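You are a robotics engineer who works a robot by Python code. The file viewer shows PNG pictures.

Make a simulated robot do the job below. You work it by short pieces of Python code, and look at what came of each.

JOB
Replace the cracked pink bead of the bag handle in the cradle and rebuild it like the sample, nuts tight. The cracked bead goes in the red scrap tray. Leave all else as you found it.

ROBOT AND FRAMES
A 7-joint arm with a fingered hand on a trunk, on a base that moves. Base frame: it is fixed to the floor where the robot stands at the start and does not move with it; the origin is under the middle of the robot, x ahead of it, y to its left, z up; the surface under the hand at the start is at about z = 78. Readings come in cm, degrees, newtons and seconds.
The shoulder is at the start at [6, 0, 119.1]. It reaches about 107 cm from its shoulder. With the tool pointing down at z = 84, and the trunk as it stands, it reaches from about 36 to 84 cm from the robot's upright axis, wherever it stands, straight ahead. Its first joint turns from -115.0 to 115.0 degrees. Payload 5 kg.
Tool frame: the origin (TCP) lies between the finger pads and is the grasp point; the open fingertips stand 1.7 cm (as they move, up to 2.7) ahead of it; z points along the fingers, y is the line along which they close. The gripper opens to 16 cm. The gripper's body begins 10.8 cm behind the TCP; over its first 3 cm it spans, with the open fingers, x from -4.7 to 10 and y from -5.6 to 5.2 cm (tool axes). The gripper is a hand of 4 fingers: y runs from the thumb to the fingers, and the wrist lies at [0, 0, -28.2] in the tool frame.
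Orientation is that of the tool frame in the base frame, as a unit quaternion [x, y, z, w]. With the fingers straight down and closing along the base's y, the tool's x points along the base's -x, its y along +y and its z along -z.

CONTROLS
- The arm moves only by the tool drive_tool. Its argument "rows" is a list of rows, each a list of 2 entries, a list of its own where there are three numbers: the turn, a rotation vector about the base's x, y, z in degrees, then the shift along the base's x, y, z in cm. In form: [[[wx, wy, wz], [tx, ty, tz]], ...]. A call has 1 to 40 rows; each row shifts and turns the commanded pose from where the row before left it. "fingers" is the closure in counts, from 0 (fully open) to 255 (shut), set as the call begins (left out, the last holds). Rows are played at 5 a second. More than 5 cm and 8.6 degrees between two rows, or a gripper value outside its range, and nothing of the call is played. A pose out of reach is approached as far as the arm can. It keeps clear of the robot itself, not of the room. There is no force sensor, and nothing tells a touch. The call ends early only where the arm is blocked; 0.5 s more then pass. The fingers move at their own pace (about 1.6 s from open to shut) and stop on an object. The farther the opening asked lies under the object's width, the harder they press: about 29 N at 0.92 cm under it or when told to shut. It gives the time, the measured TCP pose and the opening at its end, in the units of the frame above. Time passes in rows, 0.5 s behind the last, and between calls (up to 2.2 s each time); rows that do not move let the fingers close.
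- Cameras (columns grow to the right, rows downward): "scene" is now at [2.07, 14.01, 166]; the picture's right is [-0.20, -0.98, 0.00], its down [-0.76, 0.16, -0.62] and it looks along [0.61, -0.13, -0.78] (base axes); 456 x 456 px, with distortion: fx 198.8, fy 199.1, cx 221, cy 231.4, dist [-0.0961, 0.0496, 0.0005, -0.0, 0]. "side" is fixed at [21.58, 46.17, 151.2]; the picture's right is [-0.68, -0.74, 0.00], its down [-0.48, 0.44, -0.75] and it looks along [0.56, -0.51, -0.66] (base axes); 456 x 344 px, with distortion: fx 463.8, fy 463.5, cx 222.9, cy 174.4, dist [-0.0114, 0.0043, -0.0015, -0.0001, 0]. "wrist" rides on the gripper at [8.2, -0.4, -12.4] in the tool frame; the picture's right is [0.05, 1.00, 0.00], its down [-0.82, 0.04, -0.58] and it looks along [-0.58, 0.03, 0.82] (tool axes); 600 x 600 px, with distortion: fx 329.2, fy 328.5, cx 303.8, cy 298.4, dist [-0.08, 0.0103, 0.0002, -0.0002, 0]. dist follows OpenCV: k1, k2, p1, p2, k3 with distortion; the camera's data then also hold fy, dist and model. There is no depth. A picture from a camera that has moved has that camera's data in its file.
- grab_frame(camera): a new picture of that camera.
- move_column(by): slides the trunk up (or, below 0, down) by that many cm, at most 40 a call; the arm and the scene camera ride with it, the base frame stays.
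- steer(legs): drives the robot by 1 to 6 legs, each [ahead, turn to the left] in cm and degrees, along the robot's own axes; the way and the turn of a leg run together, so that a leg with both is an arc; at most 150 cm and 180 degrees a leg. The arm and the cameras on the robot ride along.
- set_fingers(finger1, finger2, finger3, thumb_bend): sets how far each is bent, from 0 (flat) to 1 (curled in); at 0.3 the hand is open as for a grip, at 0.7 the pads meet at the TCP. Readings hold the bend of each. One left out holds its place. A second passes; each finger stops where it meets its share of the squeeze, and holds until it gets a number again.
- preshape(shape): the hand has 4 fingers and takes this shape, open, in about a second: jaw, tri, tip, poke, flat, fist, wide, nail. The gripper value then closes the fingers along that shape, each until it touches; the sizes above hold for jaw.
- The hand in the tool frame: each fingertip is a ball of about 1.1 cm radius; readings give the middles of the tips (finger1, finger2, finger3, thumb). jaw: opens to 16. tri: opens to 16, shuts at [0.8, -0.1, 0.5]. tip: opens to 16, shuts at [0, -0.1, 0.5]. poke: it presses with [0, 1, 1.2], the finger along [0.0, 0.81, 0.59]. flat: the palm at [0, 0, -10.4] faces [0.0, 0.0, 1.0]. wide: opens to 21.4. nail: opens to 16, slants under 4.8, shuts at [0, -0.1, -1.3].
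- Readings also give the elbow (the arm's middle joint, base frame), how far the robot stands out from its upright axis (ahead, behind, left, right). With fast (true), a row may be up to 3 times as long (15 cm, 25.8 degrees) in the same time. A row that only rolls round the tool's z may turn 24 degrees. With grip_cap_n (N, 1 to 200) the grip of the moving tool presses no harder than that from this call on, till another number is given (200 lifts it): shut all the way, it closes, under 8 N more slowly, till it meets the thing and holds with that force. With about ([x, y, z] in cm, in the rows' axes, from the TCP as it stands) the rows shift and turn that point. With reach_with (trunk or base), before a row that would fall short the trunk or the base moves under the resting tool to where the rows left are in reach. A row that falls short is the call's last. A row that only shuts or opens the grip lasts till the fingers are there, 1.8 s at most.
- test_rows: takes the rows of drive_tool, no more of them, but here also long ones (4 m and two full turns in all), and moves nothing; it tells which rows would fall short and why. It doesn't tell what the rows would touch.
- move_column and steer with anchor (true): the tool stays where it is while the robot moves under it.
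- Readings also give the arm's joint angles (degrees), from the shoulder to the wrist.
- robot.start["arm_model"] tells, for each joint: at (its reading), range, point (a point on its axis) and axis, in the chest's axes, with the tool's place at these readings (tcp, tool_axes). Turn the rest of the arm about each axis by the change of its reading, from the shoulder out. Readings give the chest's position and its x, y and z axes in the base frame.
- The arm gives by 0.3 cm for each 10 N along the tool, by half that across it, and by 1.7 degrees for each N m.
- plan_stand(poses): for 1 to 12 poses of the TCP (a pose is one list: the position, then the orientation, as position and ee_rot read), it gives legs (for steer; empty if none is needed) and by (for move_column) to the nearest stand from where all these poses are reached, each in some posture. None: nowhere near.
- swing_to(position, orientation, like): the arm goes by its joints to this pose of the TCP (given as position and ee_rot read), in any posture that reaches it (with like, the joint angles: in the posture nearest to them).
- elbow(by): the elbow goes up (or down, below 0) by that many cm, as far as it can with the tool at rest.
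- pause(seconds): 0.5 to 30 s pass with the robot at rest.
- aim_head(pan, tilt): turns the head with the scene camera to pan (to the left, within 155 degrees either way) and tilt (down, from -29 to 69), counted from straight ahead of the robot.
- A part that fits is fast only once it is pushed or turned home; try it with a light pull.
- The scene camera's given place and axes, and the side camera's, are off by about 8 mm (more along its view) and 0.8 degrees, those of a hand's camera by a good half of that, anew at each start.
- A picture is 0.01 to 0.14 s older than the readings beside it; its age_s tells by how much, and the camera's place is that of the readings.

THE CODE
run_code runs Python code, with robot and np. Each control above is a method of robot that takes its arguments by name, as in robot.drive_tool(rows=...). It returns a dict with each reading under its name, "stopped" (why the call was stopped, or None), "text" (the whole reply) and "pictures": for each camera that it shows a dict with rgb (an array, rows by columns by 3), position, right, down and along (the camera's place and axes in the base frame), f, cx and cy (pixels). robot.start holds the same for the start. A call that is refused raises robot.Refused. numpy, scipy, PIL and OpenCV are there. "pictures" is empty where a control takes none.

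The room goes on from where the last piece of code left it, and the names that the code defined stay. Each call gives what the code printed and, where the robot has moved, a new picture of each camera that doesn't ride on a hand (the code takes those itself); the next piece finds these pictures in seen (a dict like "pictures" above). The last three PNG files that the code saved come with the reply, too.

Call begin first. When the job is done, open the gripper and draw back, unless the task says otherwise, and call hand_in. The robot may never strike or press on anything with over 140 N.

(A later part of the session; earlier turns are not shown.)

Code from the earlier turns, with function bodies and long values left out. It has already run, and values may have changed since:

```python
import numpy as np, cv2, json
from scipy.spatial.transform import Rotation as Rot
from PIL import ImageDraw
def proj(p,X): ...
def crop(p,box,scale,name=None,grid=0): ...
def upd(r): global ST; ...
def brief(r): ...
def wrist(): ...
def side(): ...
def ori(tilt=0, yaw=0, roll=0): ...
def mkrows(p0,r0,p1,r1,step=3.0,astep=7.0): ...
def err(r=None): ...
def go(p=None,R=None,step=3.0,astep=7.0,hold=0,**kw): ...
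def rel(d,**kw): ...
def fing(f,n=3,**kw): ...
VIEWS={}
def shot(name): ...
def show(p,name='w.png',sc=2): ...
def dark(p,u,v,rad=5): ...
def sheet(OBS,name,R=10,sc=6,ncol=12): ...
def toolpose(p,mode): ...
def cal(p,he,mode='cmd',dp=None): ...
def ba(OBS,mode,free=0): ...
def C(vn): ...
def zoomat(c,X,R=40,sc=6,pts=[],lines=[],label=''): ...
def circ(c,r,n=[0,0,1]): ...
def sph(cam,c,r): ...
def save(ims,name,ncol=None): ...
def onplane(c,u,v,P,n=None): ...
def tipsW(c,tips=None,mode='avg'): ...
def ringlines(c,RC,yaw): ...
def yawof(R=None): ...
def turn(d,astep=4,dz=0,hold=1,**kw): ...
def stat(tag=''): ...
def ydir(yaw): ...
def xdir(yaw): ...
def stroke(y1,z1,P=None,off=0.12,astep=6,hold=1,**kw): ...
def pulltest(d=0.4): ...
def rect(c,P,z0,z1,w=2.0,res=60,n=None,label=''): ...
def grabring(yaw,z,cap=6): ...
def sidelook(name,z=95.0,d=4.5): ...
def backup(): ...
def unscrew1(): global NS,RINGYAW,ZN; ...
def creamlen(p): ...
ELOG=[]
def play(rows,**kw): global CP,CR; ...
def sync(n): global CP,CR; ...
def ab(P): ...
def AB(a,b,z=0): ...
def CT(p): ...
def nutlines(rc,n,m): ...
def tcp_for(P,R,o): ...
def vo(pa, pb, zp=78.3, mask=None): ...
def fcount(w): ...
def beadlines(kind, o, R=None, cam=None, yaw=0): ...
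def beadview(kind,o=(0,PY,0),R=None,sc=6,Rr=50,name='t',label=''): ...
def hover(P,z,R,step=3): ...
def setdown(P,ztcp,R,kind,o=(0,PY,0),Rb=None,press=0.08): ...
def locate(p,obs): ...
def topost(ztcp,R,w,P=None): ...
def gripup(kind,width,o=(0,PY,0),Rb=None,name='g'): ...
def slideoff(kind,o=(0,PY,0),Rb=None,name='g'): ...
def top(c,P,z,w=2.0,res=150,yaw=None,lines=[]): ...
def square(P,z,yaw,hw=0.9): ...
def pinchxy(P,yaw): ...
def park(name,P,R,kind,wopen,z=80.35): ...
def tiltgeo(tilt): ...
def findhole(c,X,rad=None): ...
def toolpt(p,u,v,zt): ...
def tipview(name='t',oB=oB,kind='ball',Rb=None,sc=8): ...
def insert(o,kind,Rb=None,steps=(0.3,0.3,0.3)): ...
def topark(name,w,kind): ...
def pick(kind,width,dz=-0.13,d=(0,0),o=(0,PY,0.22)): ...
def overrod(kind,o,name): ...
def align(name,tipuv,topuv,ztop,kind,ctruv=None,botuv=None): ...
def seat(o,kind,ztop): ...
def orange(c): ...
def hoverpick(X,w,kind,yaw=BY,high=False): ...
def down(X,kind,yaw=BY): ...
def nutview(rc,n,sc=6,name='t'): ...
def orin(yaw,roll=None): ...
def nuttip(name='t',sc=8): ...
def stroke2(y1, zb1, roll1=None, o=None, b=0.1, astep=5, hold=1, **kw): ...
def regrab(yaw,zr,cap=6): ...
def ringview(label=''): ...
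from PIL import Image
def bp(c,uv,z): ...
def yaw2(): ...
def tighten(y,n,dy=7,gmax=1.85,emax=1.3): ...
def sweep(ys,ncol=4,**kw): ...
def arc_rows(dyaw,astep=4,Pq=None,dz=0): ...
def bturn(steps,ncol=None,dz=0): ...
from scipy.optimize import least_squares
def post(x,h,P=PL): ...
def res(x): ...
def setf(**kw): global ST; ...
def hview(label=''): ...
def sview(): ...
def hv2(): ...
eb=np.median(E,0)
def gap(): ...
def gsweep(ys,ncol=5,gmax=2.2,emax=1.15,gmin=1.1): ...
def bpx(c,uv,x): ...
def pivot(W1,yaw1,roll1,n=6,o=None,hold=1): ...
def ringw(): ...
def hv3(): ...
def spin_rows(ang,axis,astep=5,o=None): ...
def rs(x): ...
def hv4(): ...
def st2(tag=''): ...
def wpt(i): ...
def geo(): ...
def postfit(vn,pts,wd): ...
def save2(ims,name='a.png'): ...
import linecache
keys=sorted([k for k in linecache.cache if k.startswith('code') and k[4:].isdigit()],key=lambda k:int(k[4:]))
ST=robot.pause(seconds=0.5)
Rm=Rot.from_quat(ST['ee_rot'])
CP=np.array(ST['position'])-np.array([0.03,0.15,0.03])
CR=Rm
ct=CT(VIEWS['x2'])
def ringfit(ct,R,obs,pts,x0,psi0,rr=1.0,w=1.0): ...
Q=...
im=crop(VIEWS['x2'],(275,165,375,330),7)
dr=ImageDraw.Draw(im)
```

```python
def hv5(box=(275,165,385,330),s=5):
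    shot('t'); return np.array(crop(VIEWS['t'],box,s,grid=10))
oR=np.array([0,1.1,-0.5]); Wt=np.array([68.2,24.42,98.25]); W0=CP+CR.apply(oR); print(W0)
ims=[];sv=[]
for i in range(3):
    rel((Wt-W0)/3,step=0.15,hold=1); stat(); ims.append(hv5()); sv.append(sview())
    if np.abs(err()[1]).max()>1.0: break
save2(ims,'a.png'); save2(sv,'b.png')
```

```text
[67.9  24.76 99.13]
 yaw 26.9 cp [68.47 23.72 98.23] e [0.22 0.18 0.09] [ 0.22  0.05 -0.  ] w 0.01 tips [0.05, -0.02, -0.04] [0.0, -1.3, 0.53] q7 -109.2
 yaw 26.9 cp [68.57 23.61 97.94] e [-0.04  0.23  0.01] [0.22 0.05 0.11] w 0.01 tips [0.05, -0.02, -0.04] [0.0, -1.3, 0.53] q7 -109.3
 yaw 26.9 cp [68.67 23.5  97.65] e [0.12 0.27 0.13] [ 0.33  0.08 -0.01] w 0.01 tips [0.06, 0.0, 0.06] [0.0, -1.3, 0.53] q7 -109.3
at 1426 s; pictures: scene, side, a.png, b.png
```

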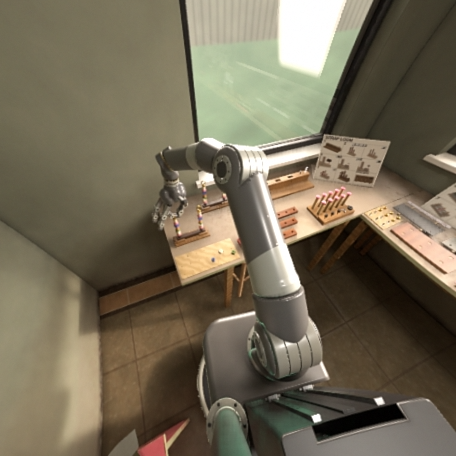

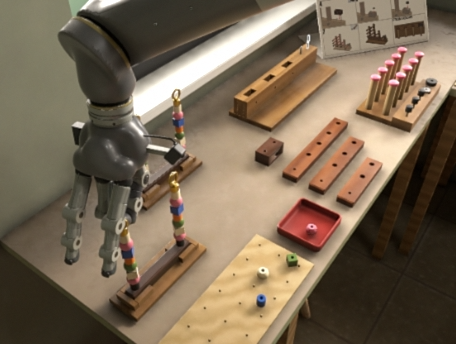

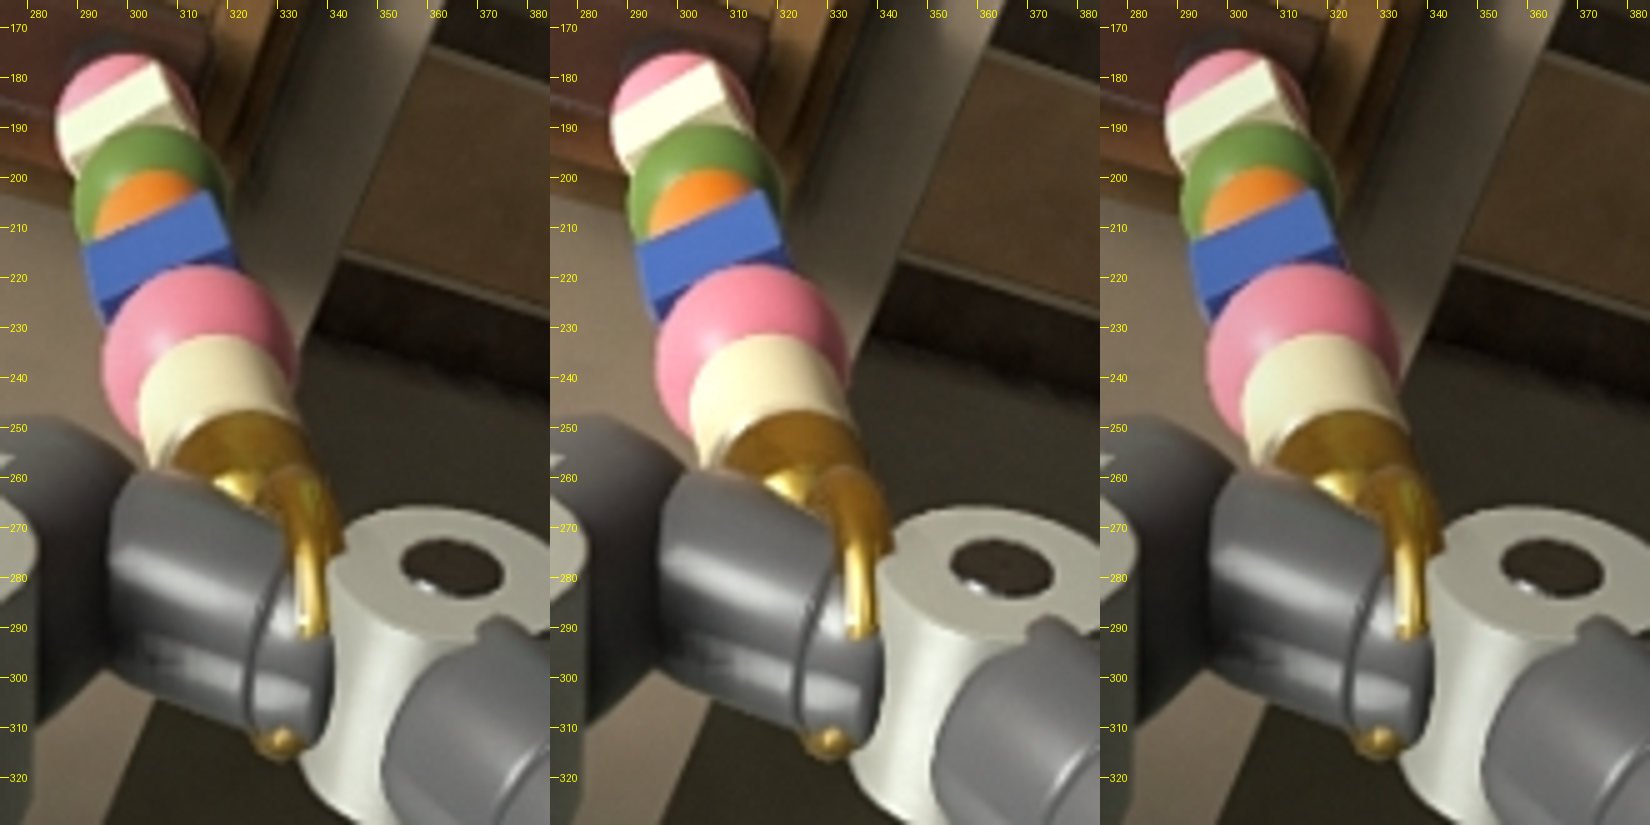

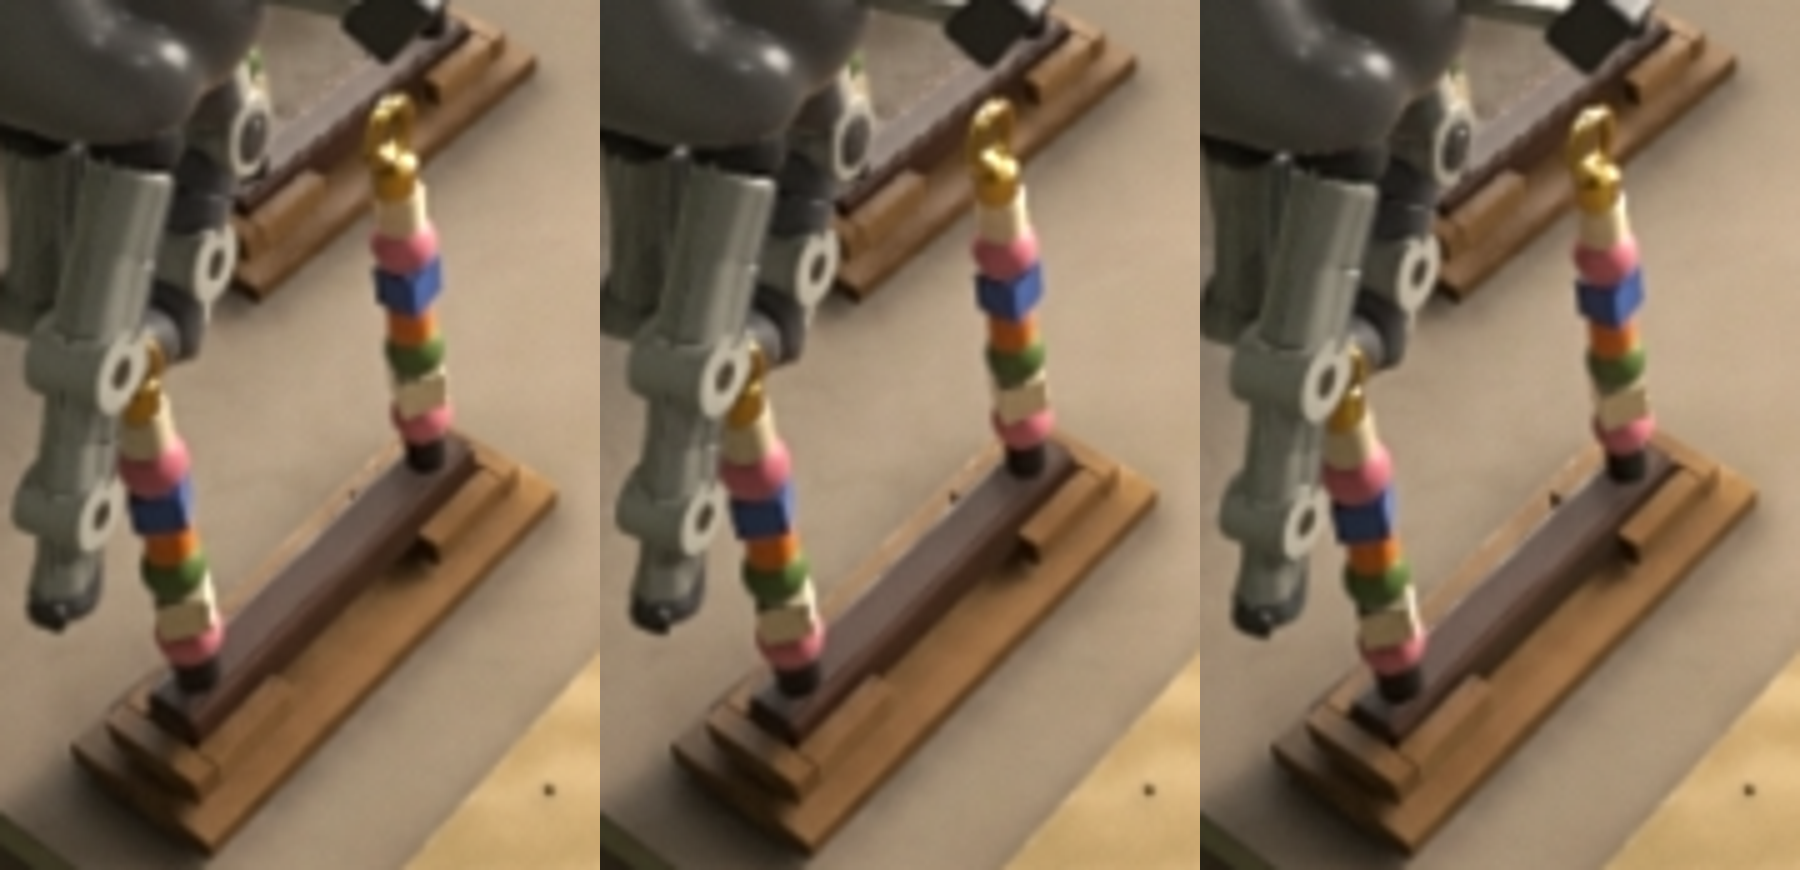

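```python
ims=[];sv=[]
setf(finger2=0.75,thumb_bend=0.62); stat(); ims.append(hv5()); sv.append(sview())
Wt=np.array([68.17,24.35,98.25])
if abs(ST['fingertips'][1][1])<0.4:
    for yw,rl in ((25,4),(23,14)):
        pivot(Wt,yw,rl,n=4); ims.append(hv5()); sv.append(sview())
        if np.abs(err()[1]).max()>1.2: break
save2(ims,'a.png'); save2(sv,'b.png'); print(ST['joint angles'],ST['elbow'])
```

```text
{'finger2': 0.75, 'thumb_bend': 0.62} [0.27, 0.76, 0.27, 0.62] [[-0.01, -0.22, -0.18], [-3.03, 9.52, 0.34], [0.02, -2.76, 0.43]] None
 yaw 26.9 cp [68.67 23.5  97.65] e [0.08 0.29 0.27] [ 0.42  0.22 -0.  ] w 11.21 tips [-0.01, -0.22, -0.18] [0.02, -2.76, 0.43] q7 -109.5
yaw 25 roll 4 e [0.11 0.28 0.15] [0.91 0.16 0.08] [0.0, -0.17, -0.05] [0.27, 0.75, 0.27, 0.62]
yaw 23 roll 14 e [0.25 0.31 0.16] [1.04 0.29 0.37] [0.0, -0.17, -0.05] [0.27, 0.75, 0.27, 0.62]
[-16.4, 48.4, 16.0, 73.6, -48.8, 74.0, -92.9] [35.62, 9.9, 141.94]
at 1430 s; pictures: scene, side, a.png, b.png
```

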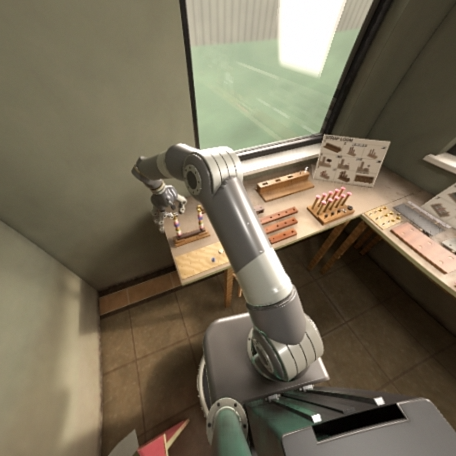

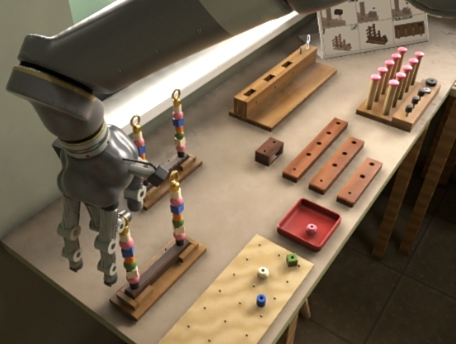

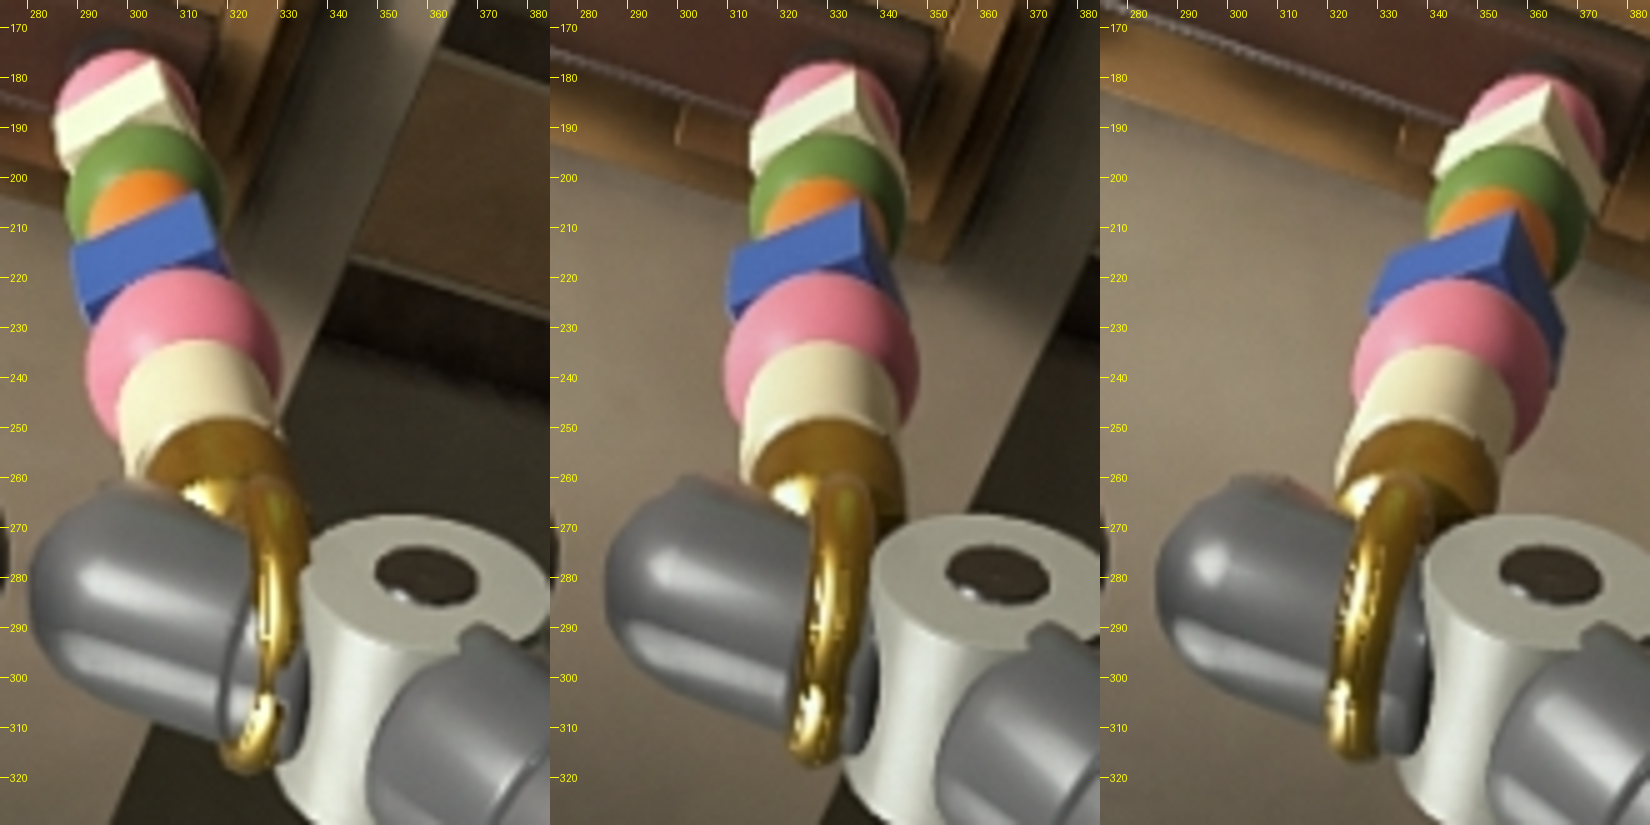

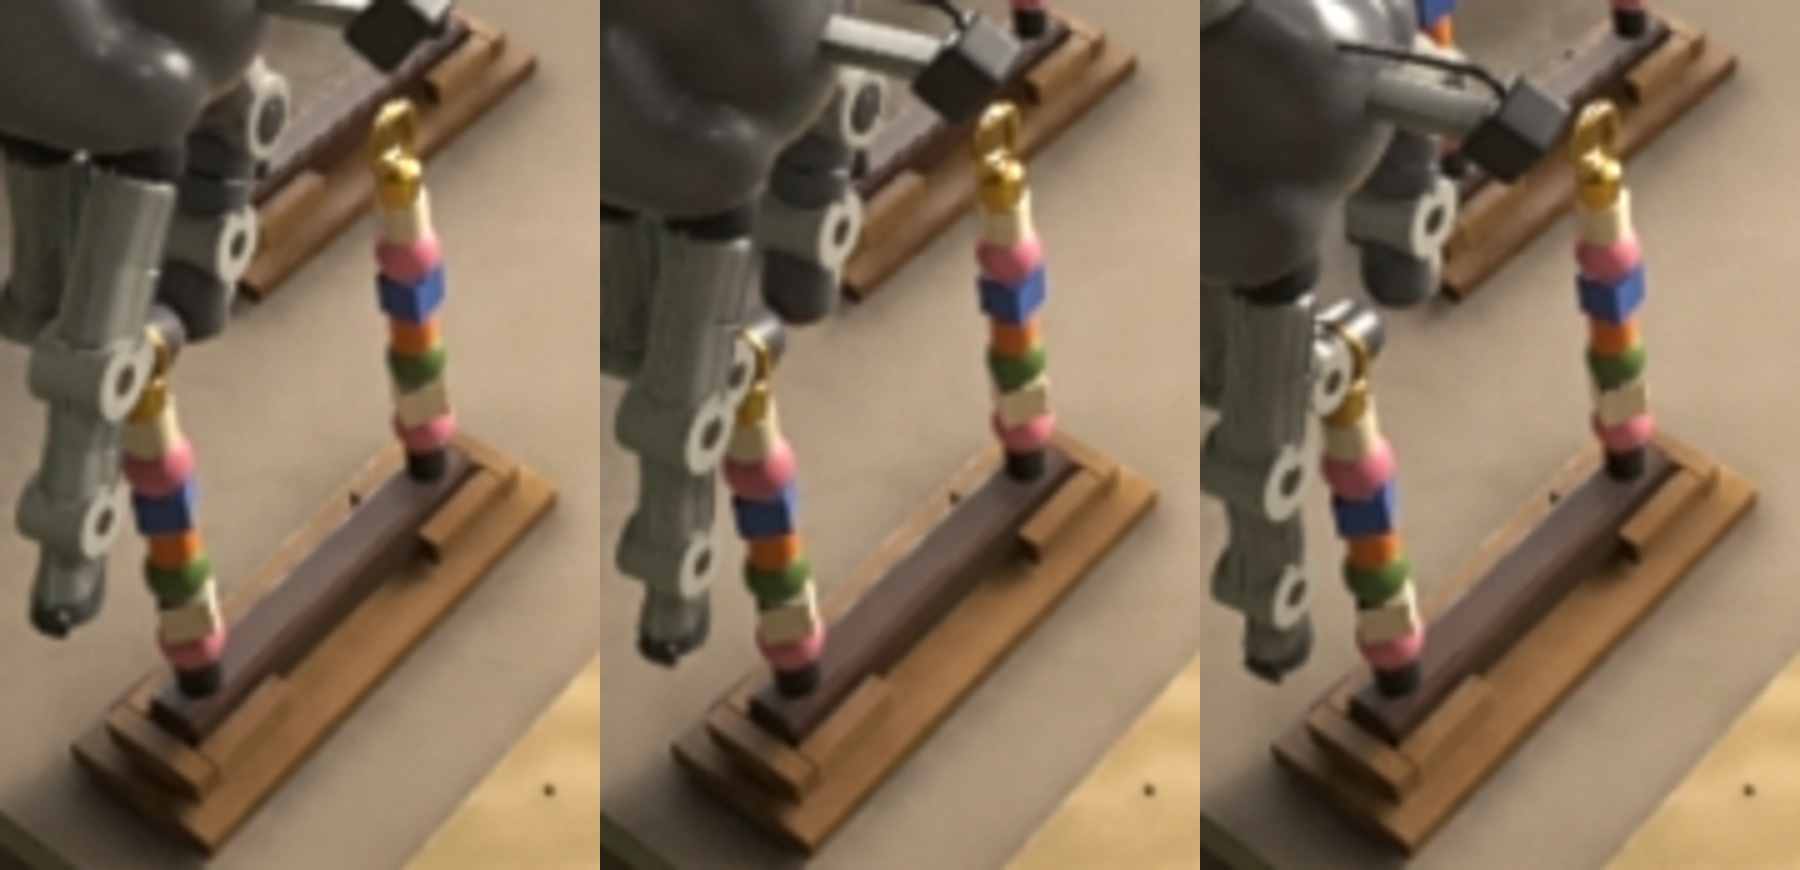

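```python
oR=np.array([0,0.85,-0.65]); Wt=CP+CR.apply(oR); print(Wt)
ims=[];sv=[]
for yw in (16,9,2):
    pivot(Wt,yw,16,n=4); ims.append(hv5()); sv.append(sview())
    if abs(err()[1][2])>1.3 or np.abs(err()[1]).max()>1.8: print('guard'); break
save2(ims,'a.png'); save2(sv,'b.png'); print(ST['joint angles'],ST['elbow'])
```

```text
[68.25 24.16 98.46]
yaw 16 roll 16 e [0.04 0.36 0.09] [0.86 0.3  0.12] [0.0, -0.17, -0.05] [0.27, 0.75, 0.27, 0.62]
yaw 9 roll 16 e [0.01 0.32 0.19] [0.78 0.07 0.15] [0.0, -0.17, -0.05] [0.27, 0.75, 0.27, 0.62]
yaw 2 roll 16 e [0.12 0.25 0.09] [ 0.83 -0.12  0.33] [0.0, -0.17, -0.05] [0.27, 0.75, 0.27, 0.62]
[-20.3, 51.8, 11.1, 66.7, -47.9, 83.4, -78.8] [36.51, 12.06, 139.64]
at 1434 s; pictures: scene, side, a.png, b.png
```

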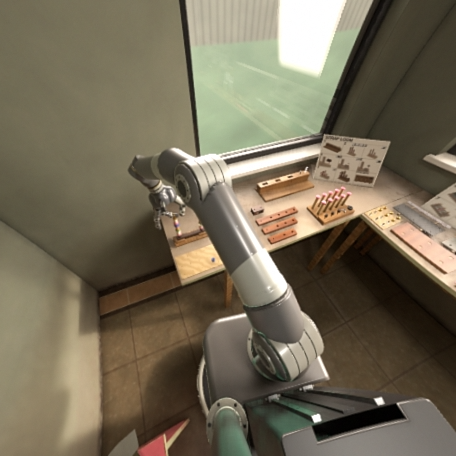

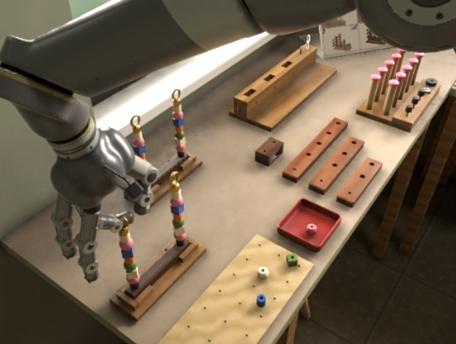

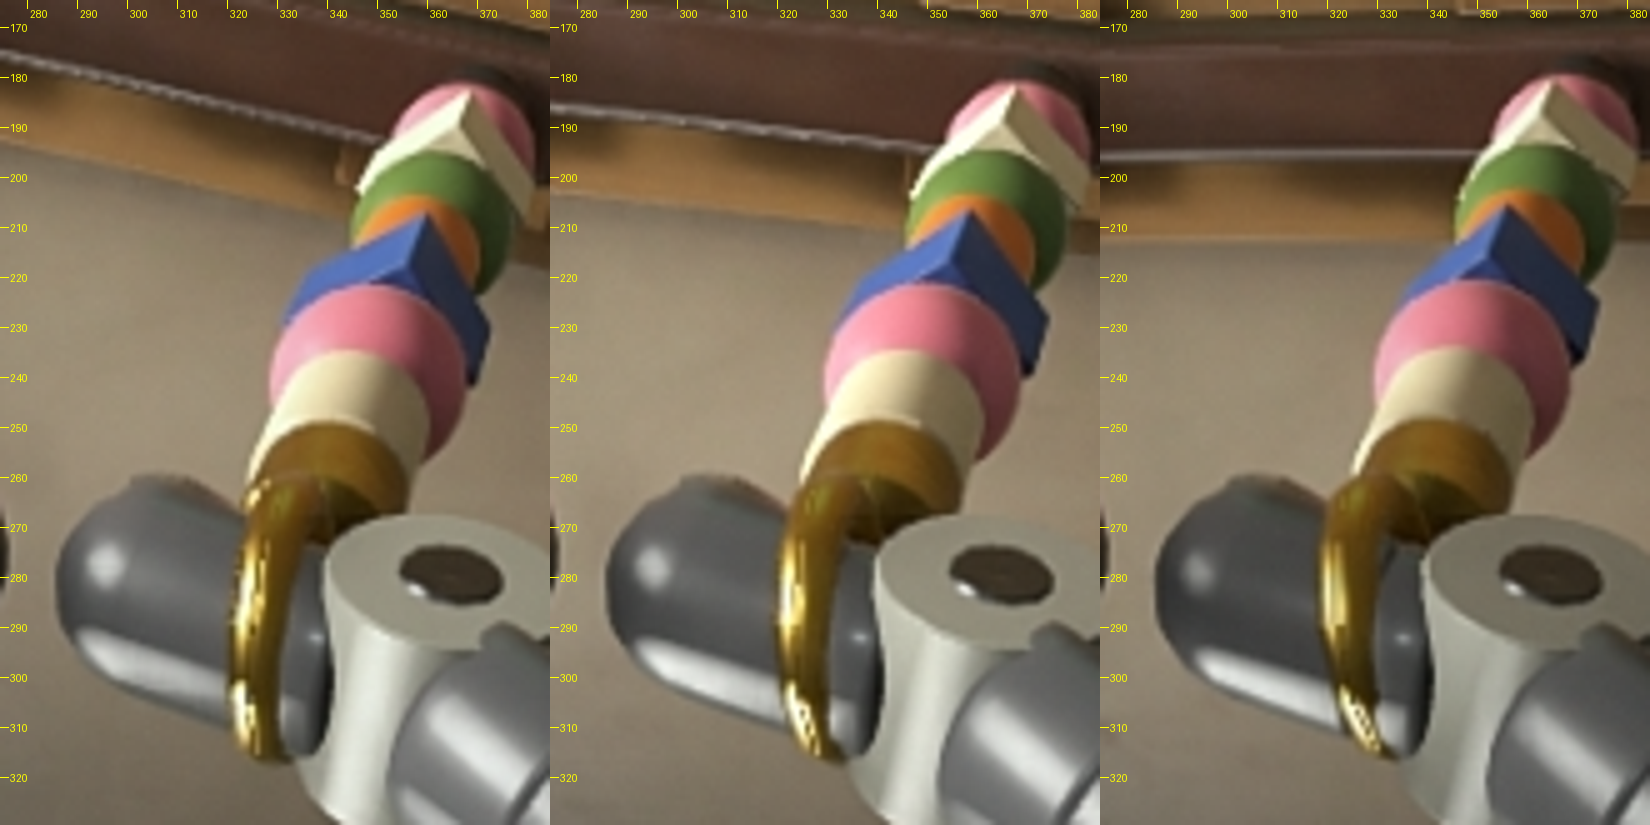

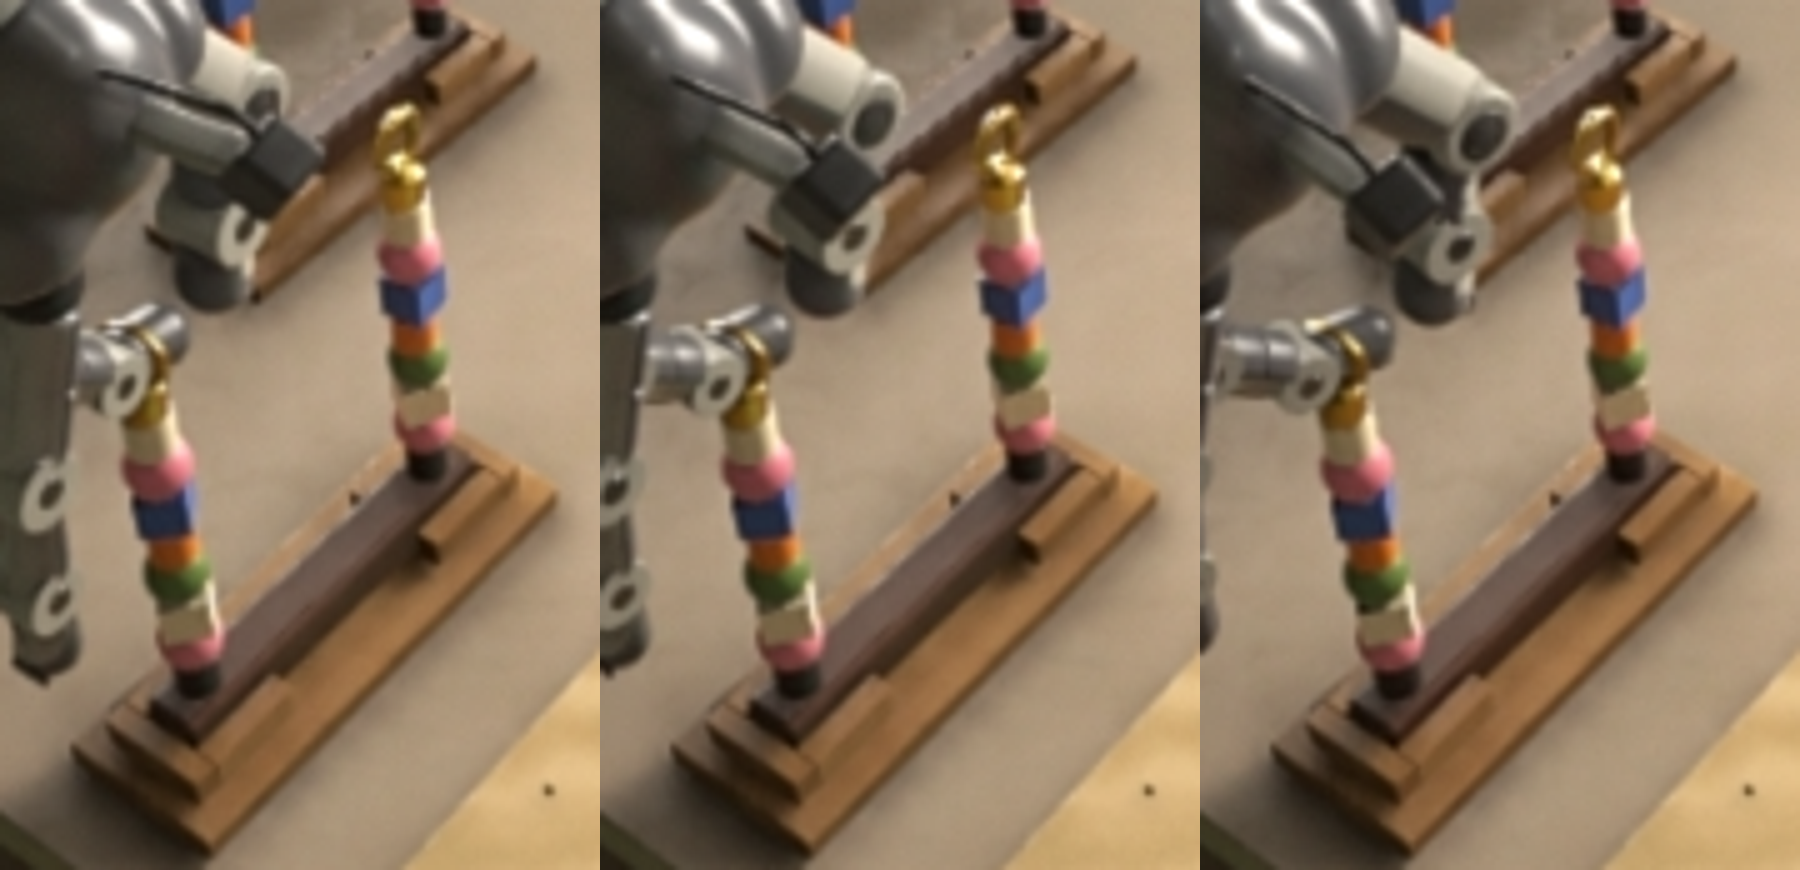

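```python
ims=[];sv=[]
for yw in (-5,-12,-19):
    pivot(Wt,yw,16,n=4); ims.append(hv5()); sv.append(sview())
    if abs(err()[1][2])>1.0 or np.abs(err()[1]).max()>1.8: print('guard'); break
save2(ims,'a.png'); save2(sv,'b.png'); print(ST['joint angles'],ST['elbow'])
```

```text
yaw -5 roll 16 e [0.1  0.34 0.02] [ 0.46 -0.19  0.5 ] [0.0, -0.17, -0.05] [0.27, 0.75, 0.27, 0.62]
yaw -12 roll 16 e [0.09 0.3  0.02] [ 0.6  -0.4   0.57] [0.0, -0.17, -0.05] [0.27, 0.75, 0.27, 0.62]
yaw -19 roll 16 e [0.05 0.32 0.17] [ 0.55 -0.58  0.71] [0.0, -0.17, -0.05] [0.27, 0.75, 0.27, 0.62]
[-21.5, 54.9, 7.9, 60.4, -45.1, 91.5, -66.3] [37.18, 13.05, 138.1]
at 1437 s; pictures: scene, side, a.png, b.png
```

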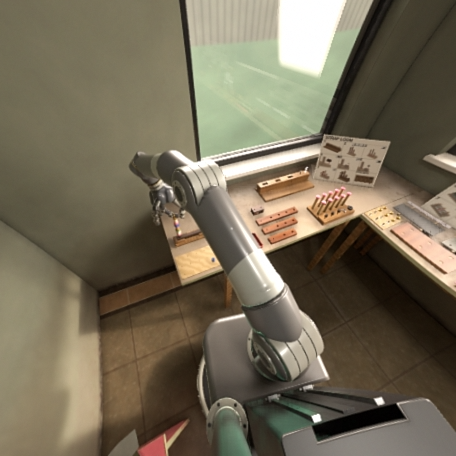

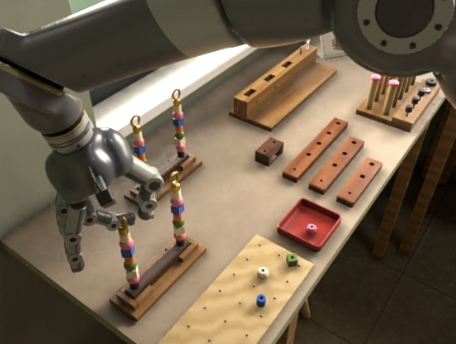

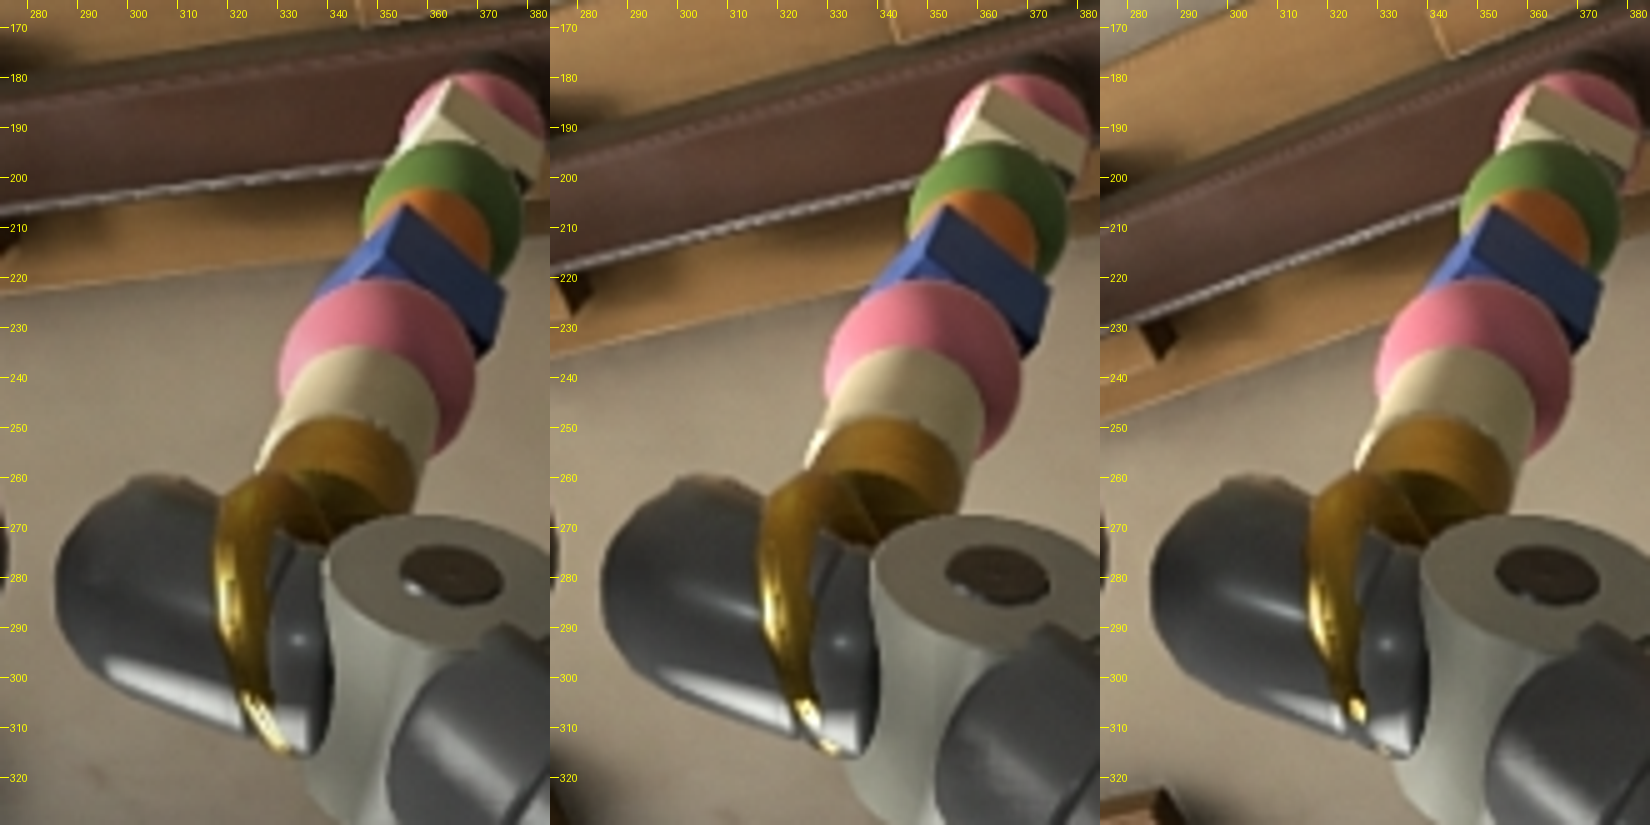

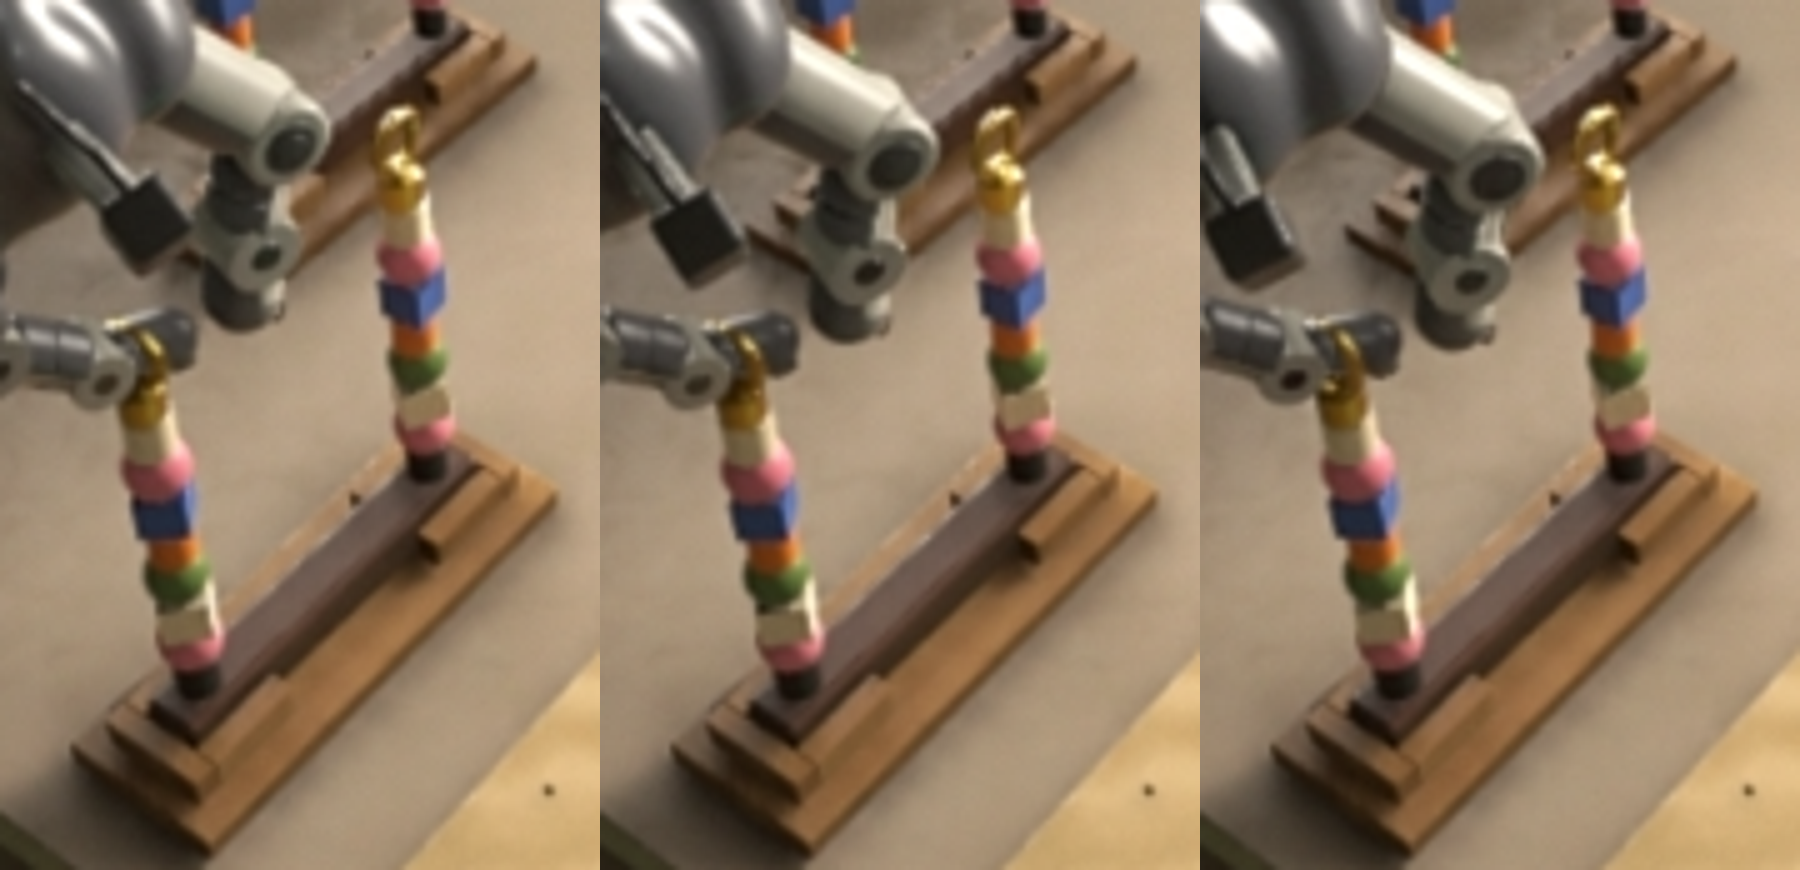

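```python
ims=[];sv=[]
for yw in (-25,-31):
    pivot(Wt,yw,16,n=4); ims.append(hv5()); sv.append(sview())
    if abs(err()[1][2])>1.1 or np.abs(err()[1]).max()>1.8: print('guard'); break
save2(ims,'a.png'); save2(sv,'b.png'); print(ST['joint angles'],ST['elbow'])
```

```text
yaw -25 roll 16 e [ 0.26  0.22 -0.06] [-0.   -0.79  2.05] [0.0, -0.3, -0.22] [0.27, 0.76, 0.27, 0.62]
guard
[-21.9, 55.7, 7.0, 59.0, -44.6, 93.1, -62.9] [37.33, 13.29, 137.79]
at 1439 s; pictures: scene, side, a.png, b.png
```

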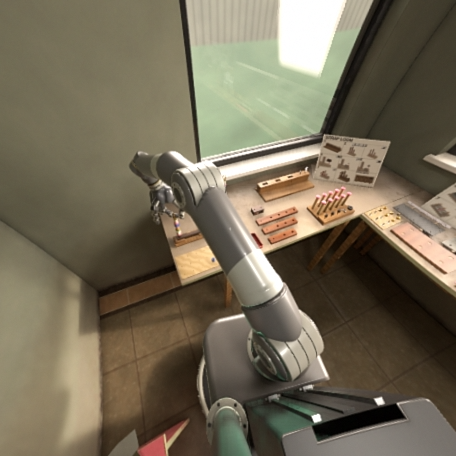

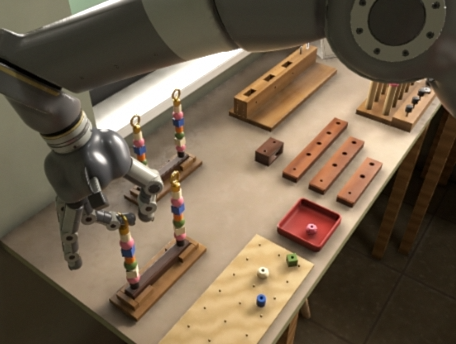

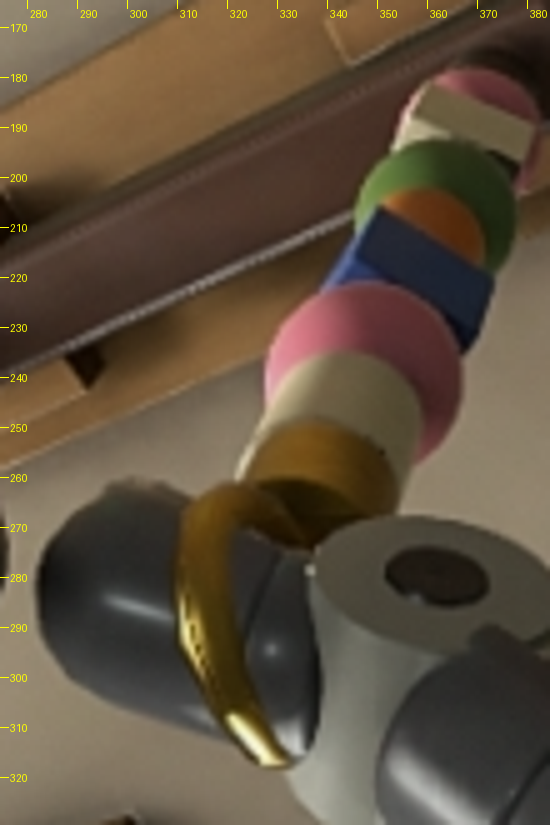

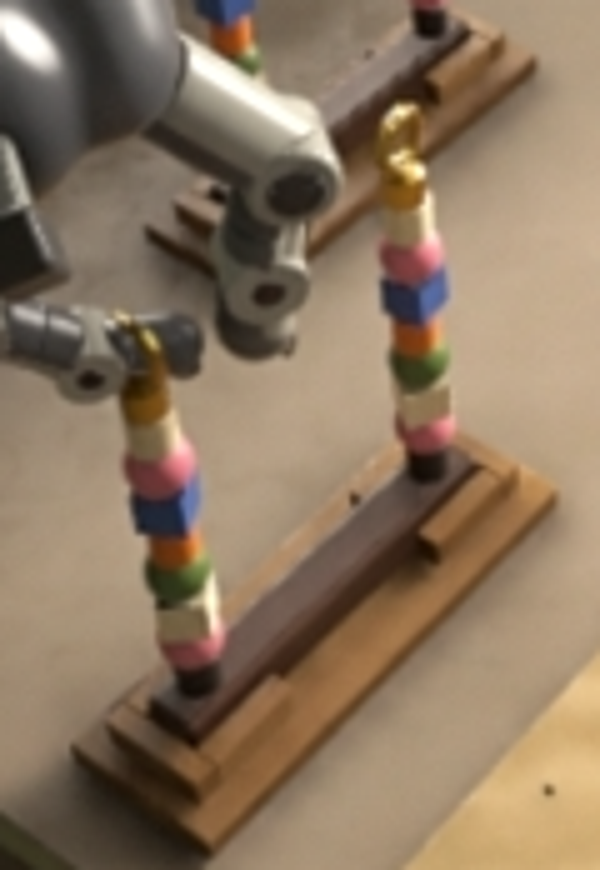

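```python
VIEWS['x3']=VIEWS['t']
ims=[];sv=[]
for yw in (-17,-8,2):
    pivot(Wt,yw,16,n=3); ims.append(hv5()); sv.append(sview())
VIEWS['x4']=VIEWS['t']
save2(ims,'a.png'); save2(sv,'b.png'); print(ST['joint angles'],ST['elbow'])
```

```text
yaw -17 roll 16 e [-0.01  0.27  0.17] [ 0.38 -0.33  0.19] [0.03, -0.18, -0.26] [0.27, 0.76, 0.27, 0.62]
yaw -8 roll 16 e [0.05 0.35 0.13] [ 0.66 -0.32  0.28] [-0.01, -0.25, -0.06] [0.27, 0.75, 0.27, 0.62]
yaw 2 roll 16 e [0.17 0.47 0.05] [ 0.49 -0.13  0.33] [0.06, -0.07, -0.09] [0.27, 0.75, 0.27, 0.62]
[-20.8, 51.8, 10.6, 66.6, -47.8, 83.6, -78.9] [36.4, 12.46, 140.01]
at 1442 s; pictures: scene, side, a.png, b.png
```

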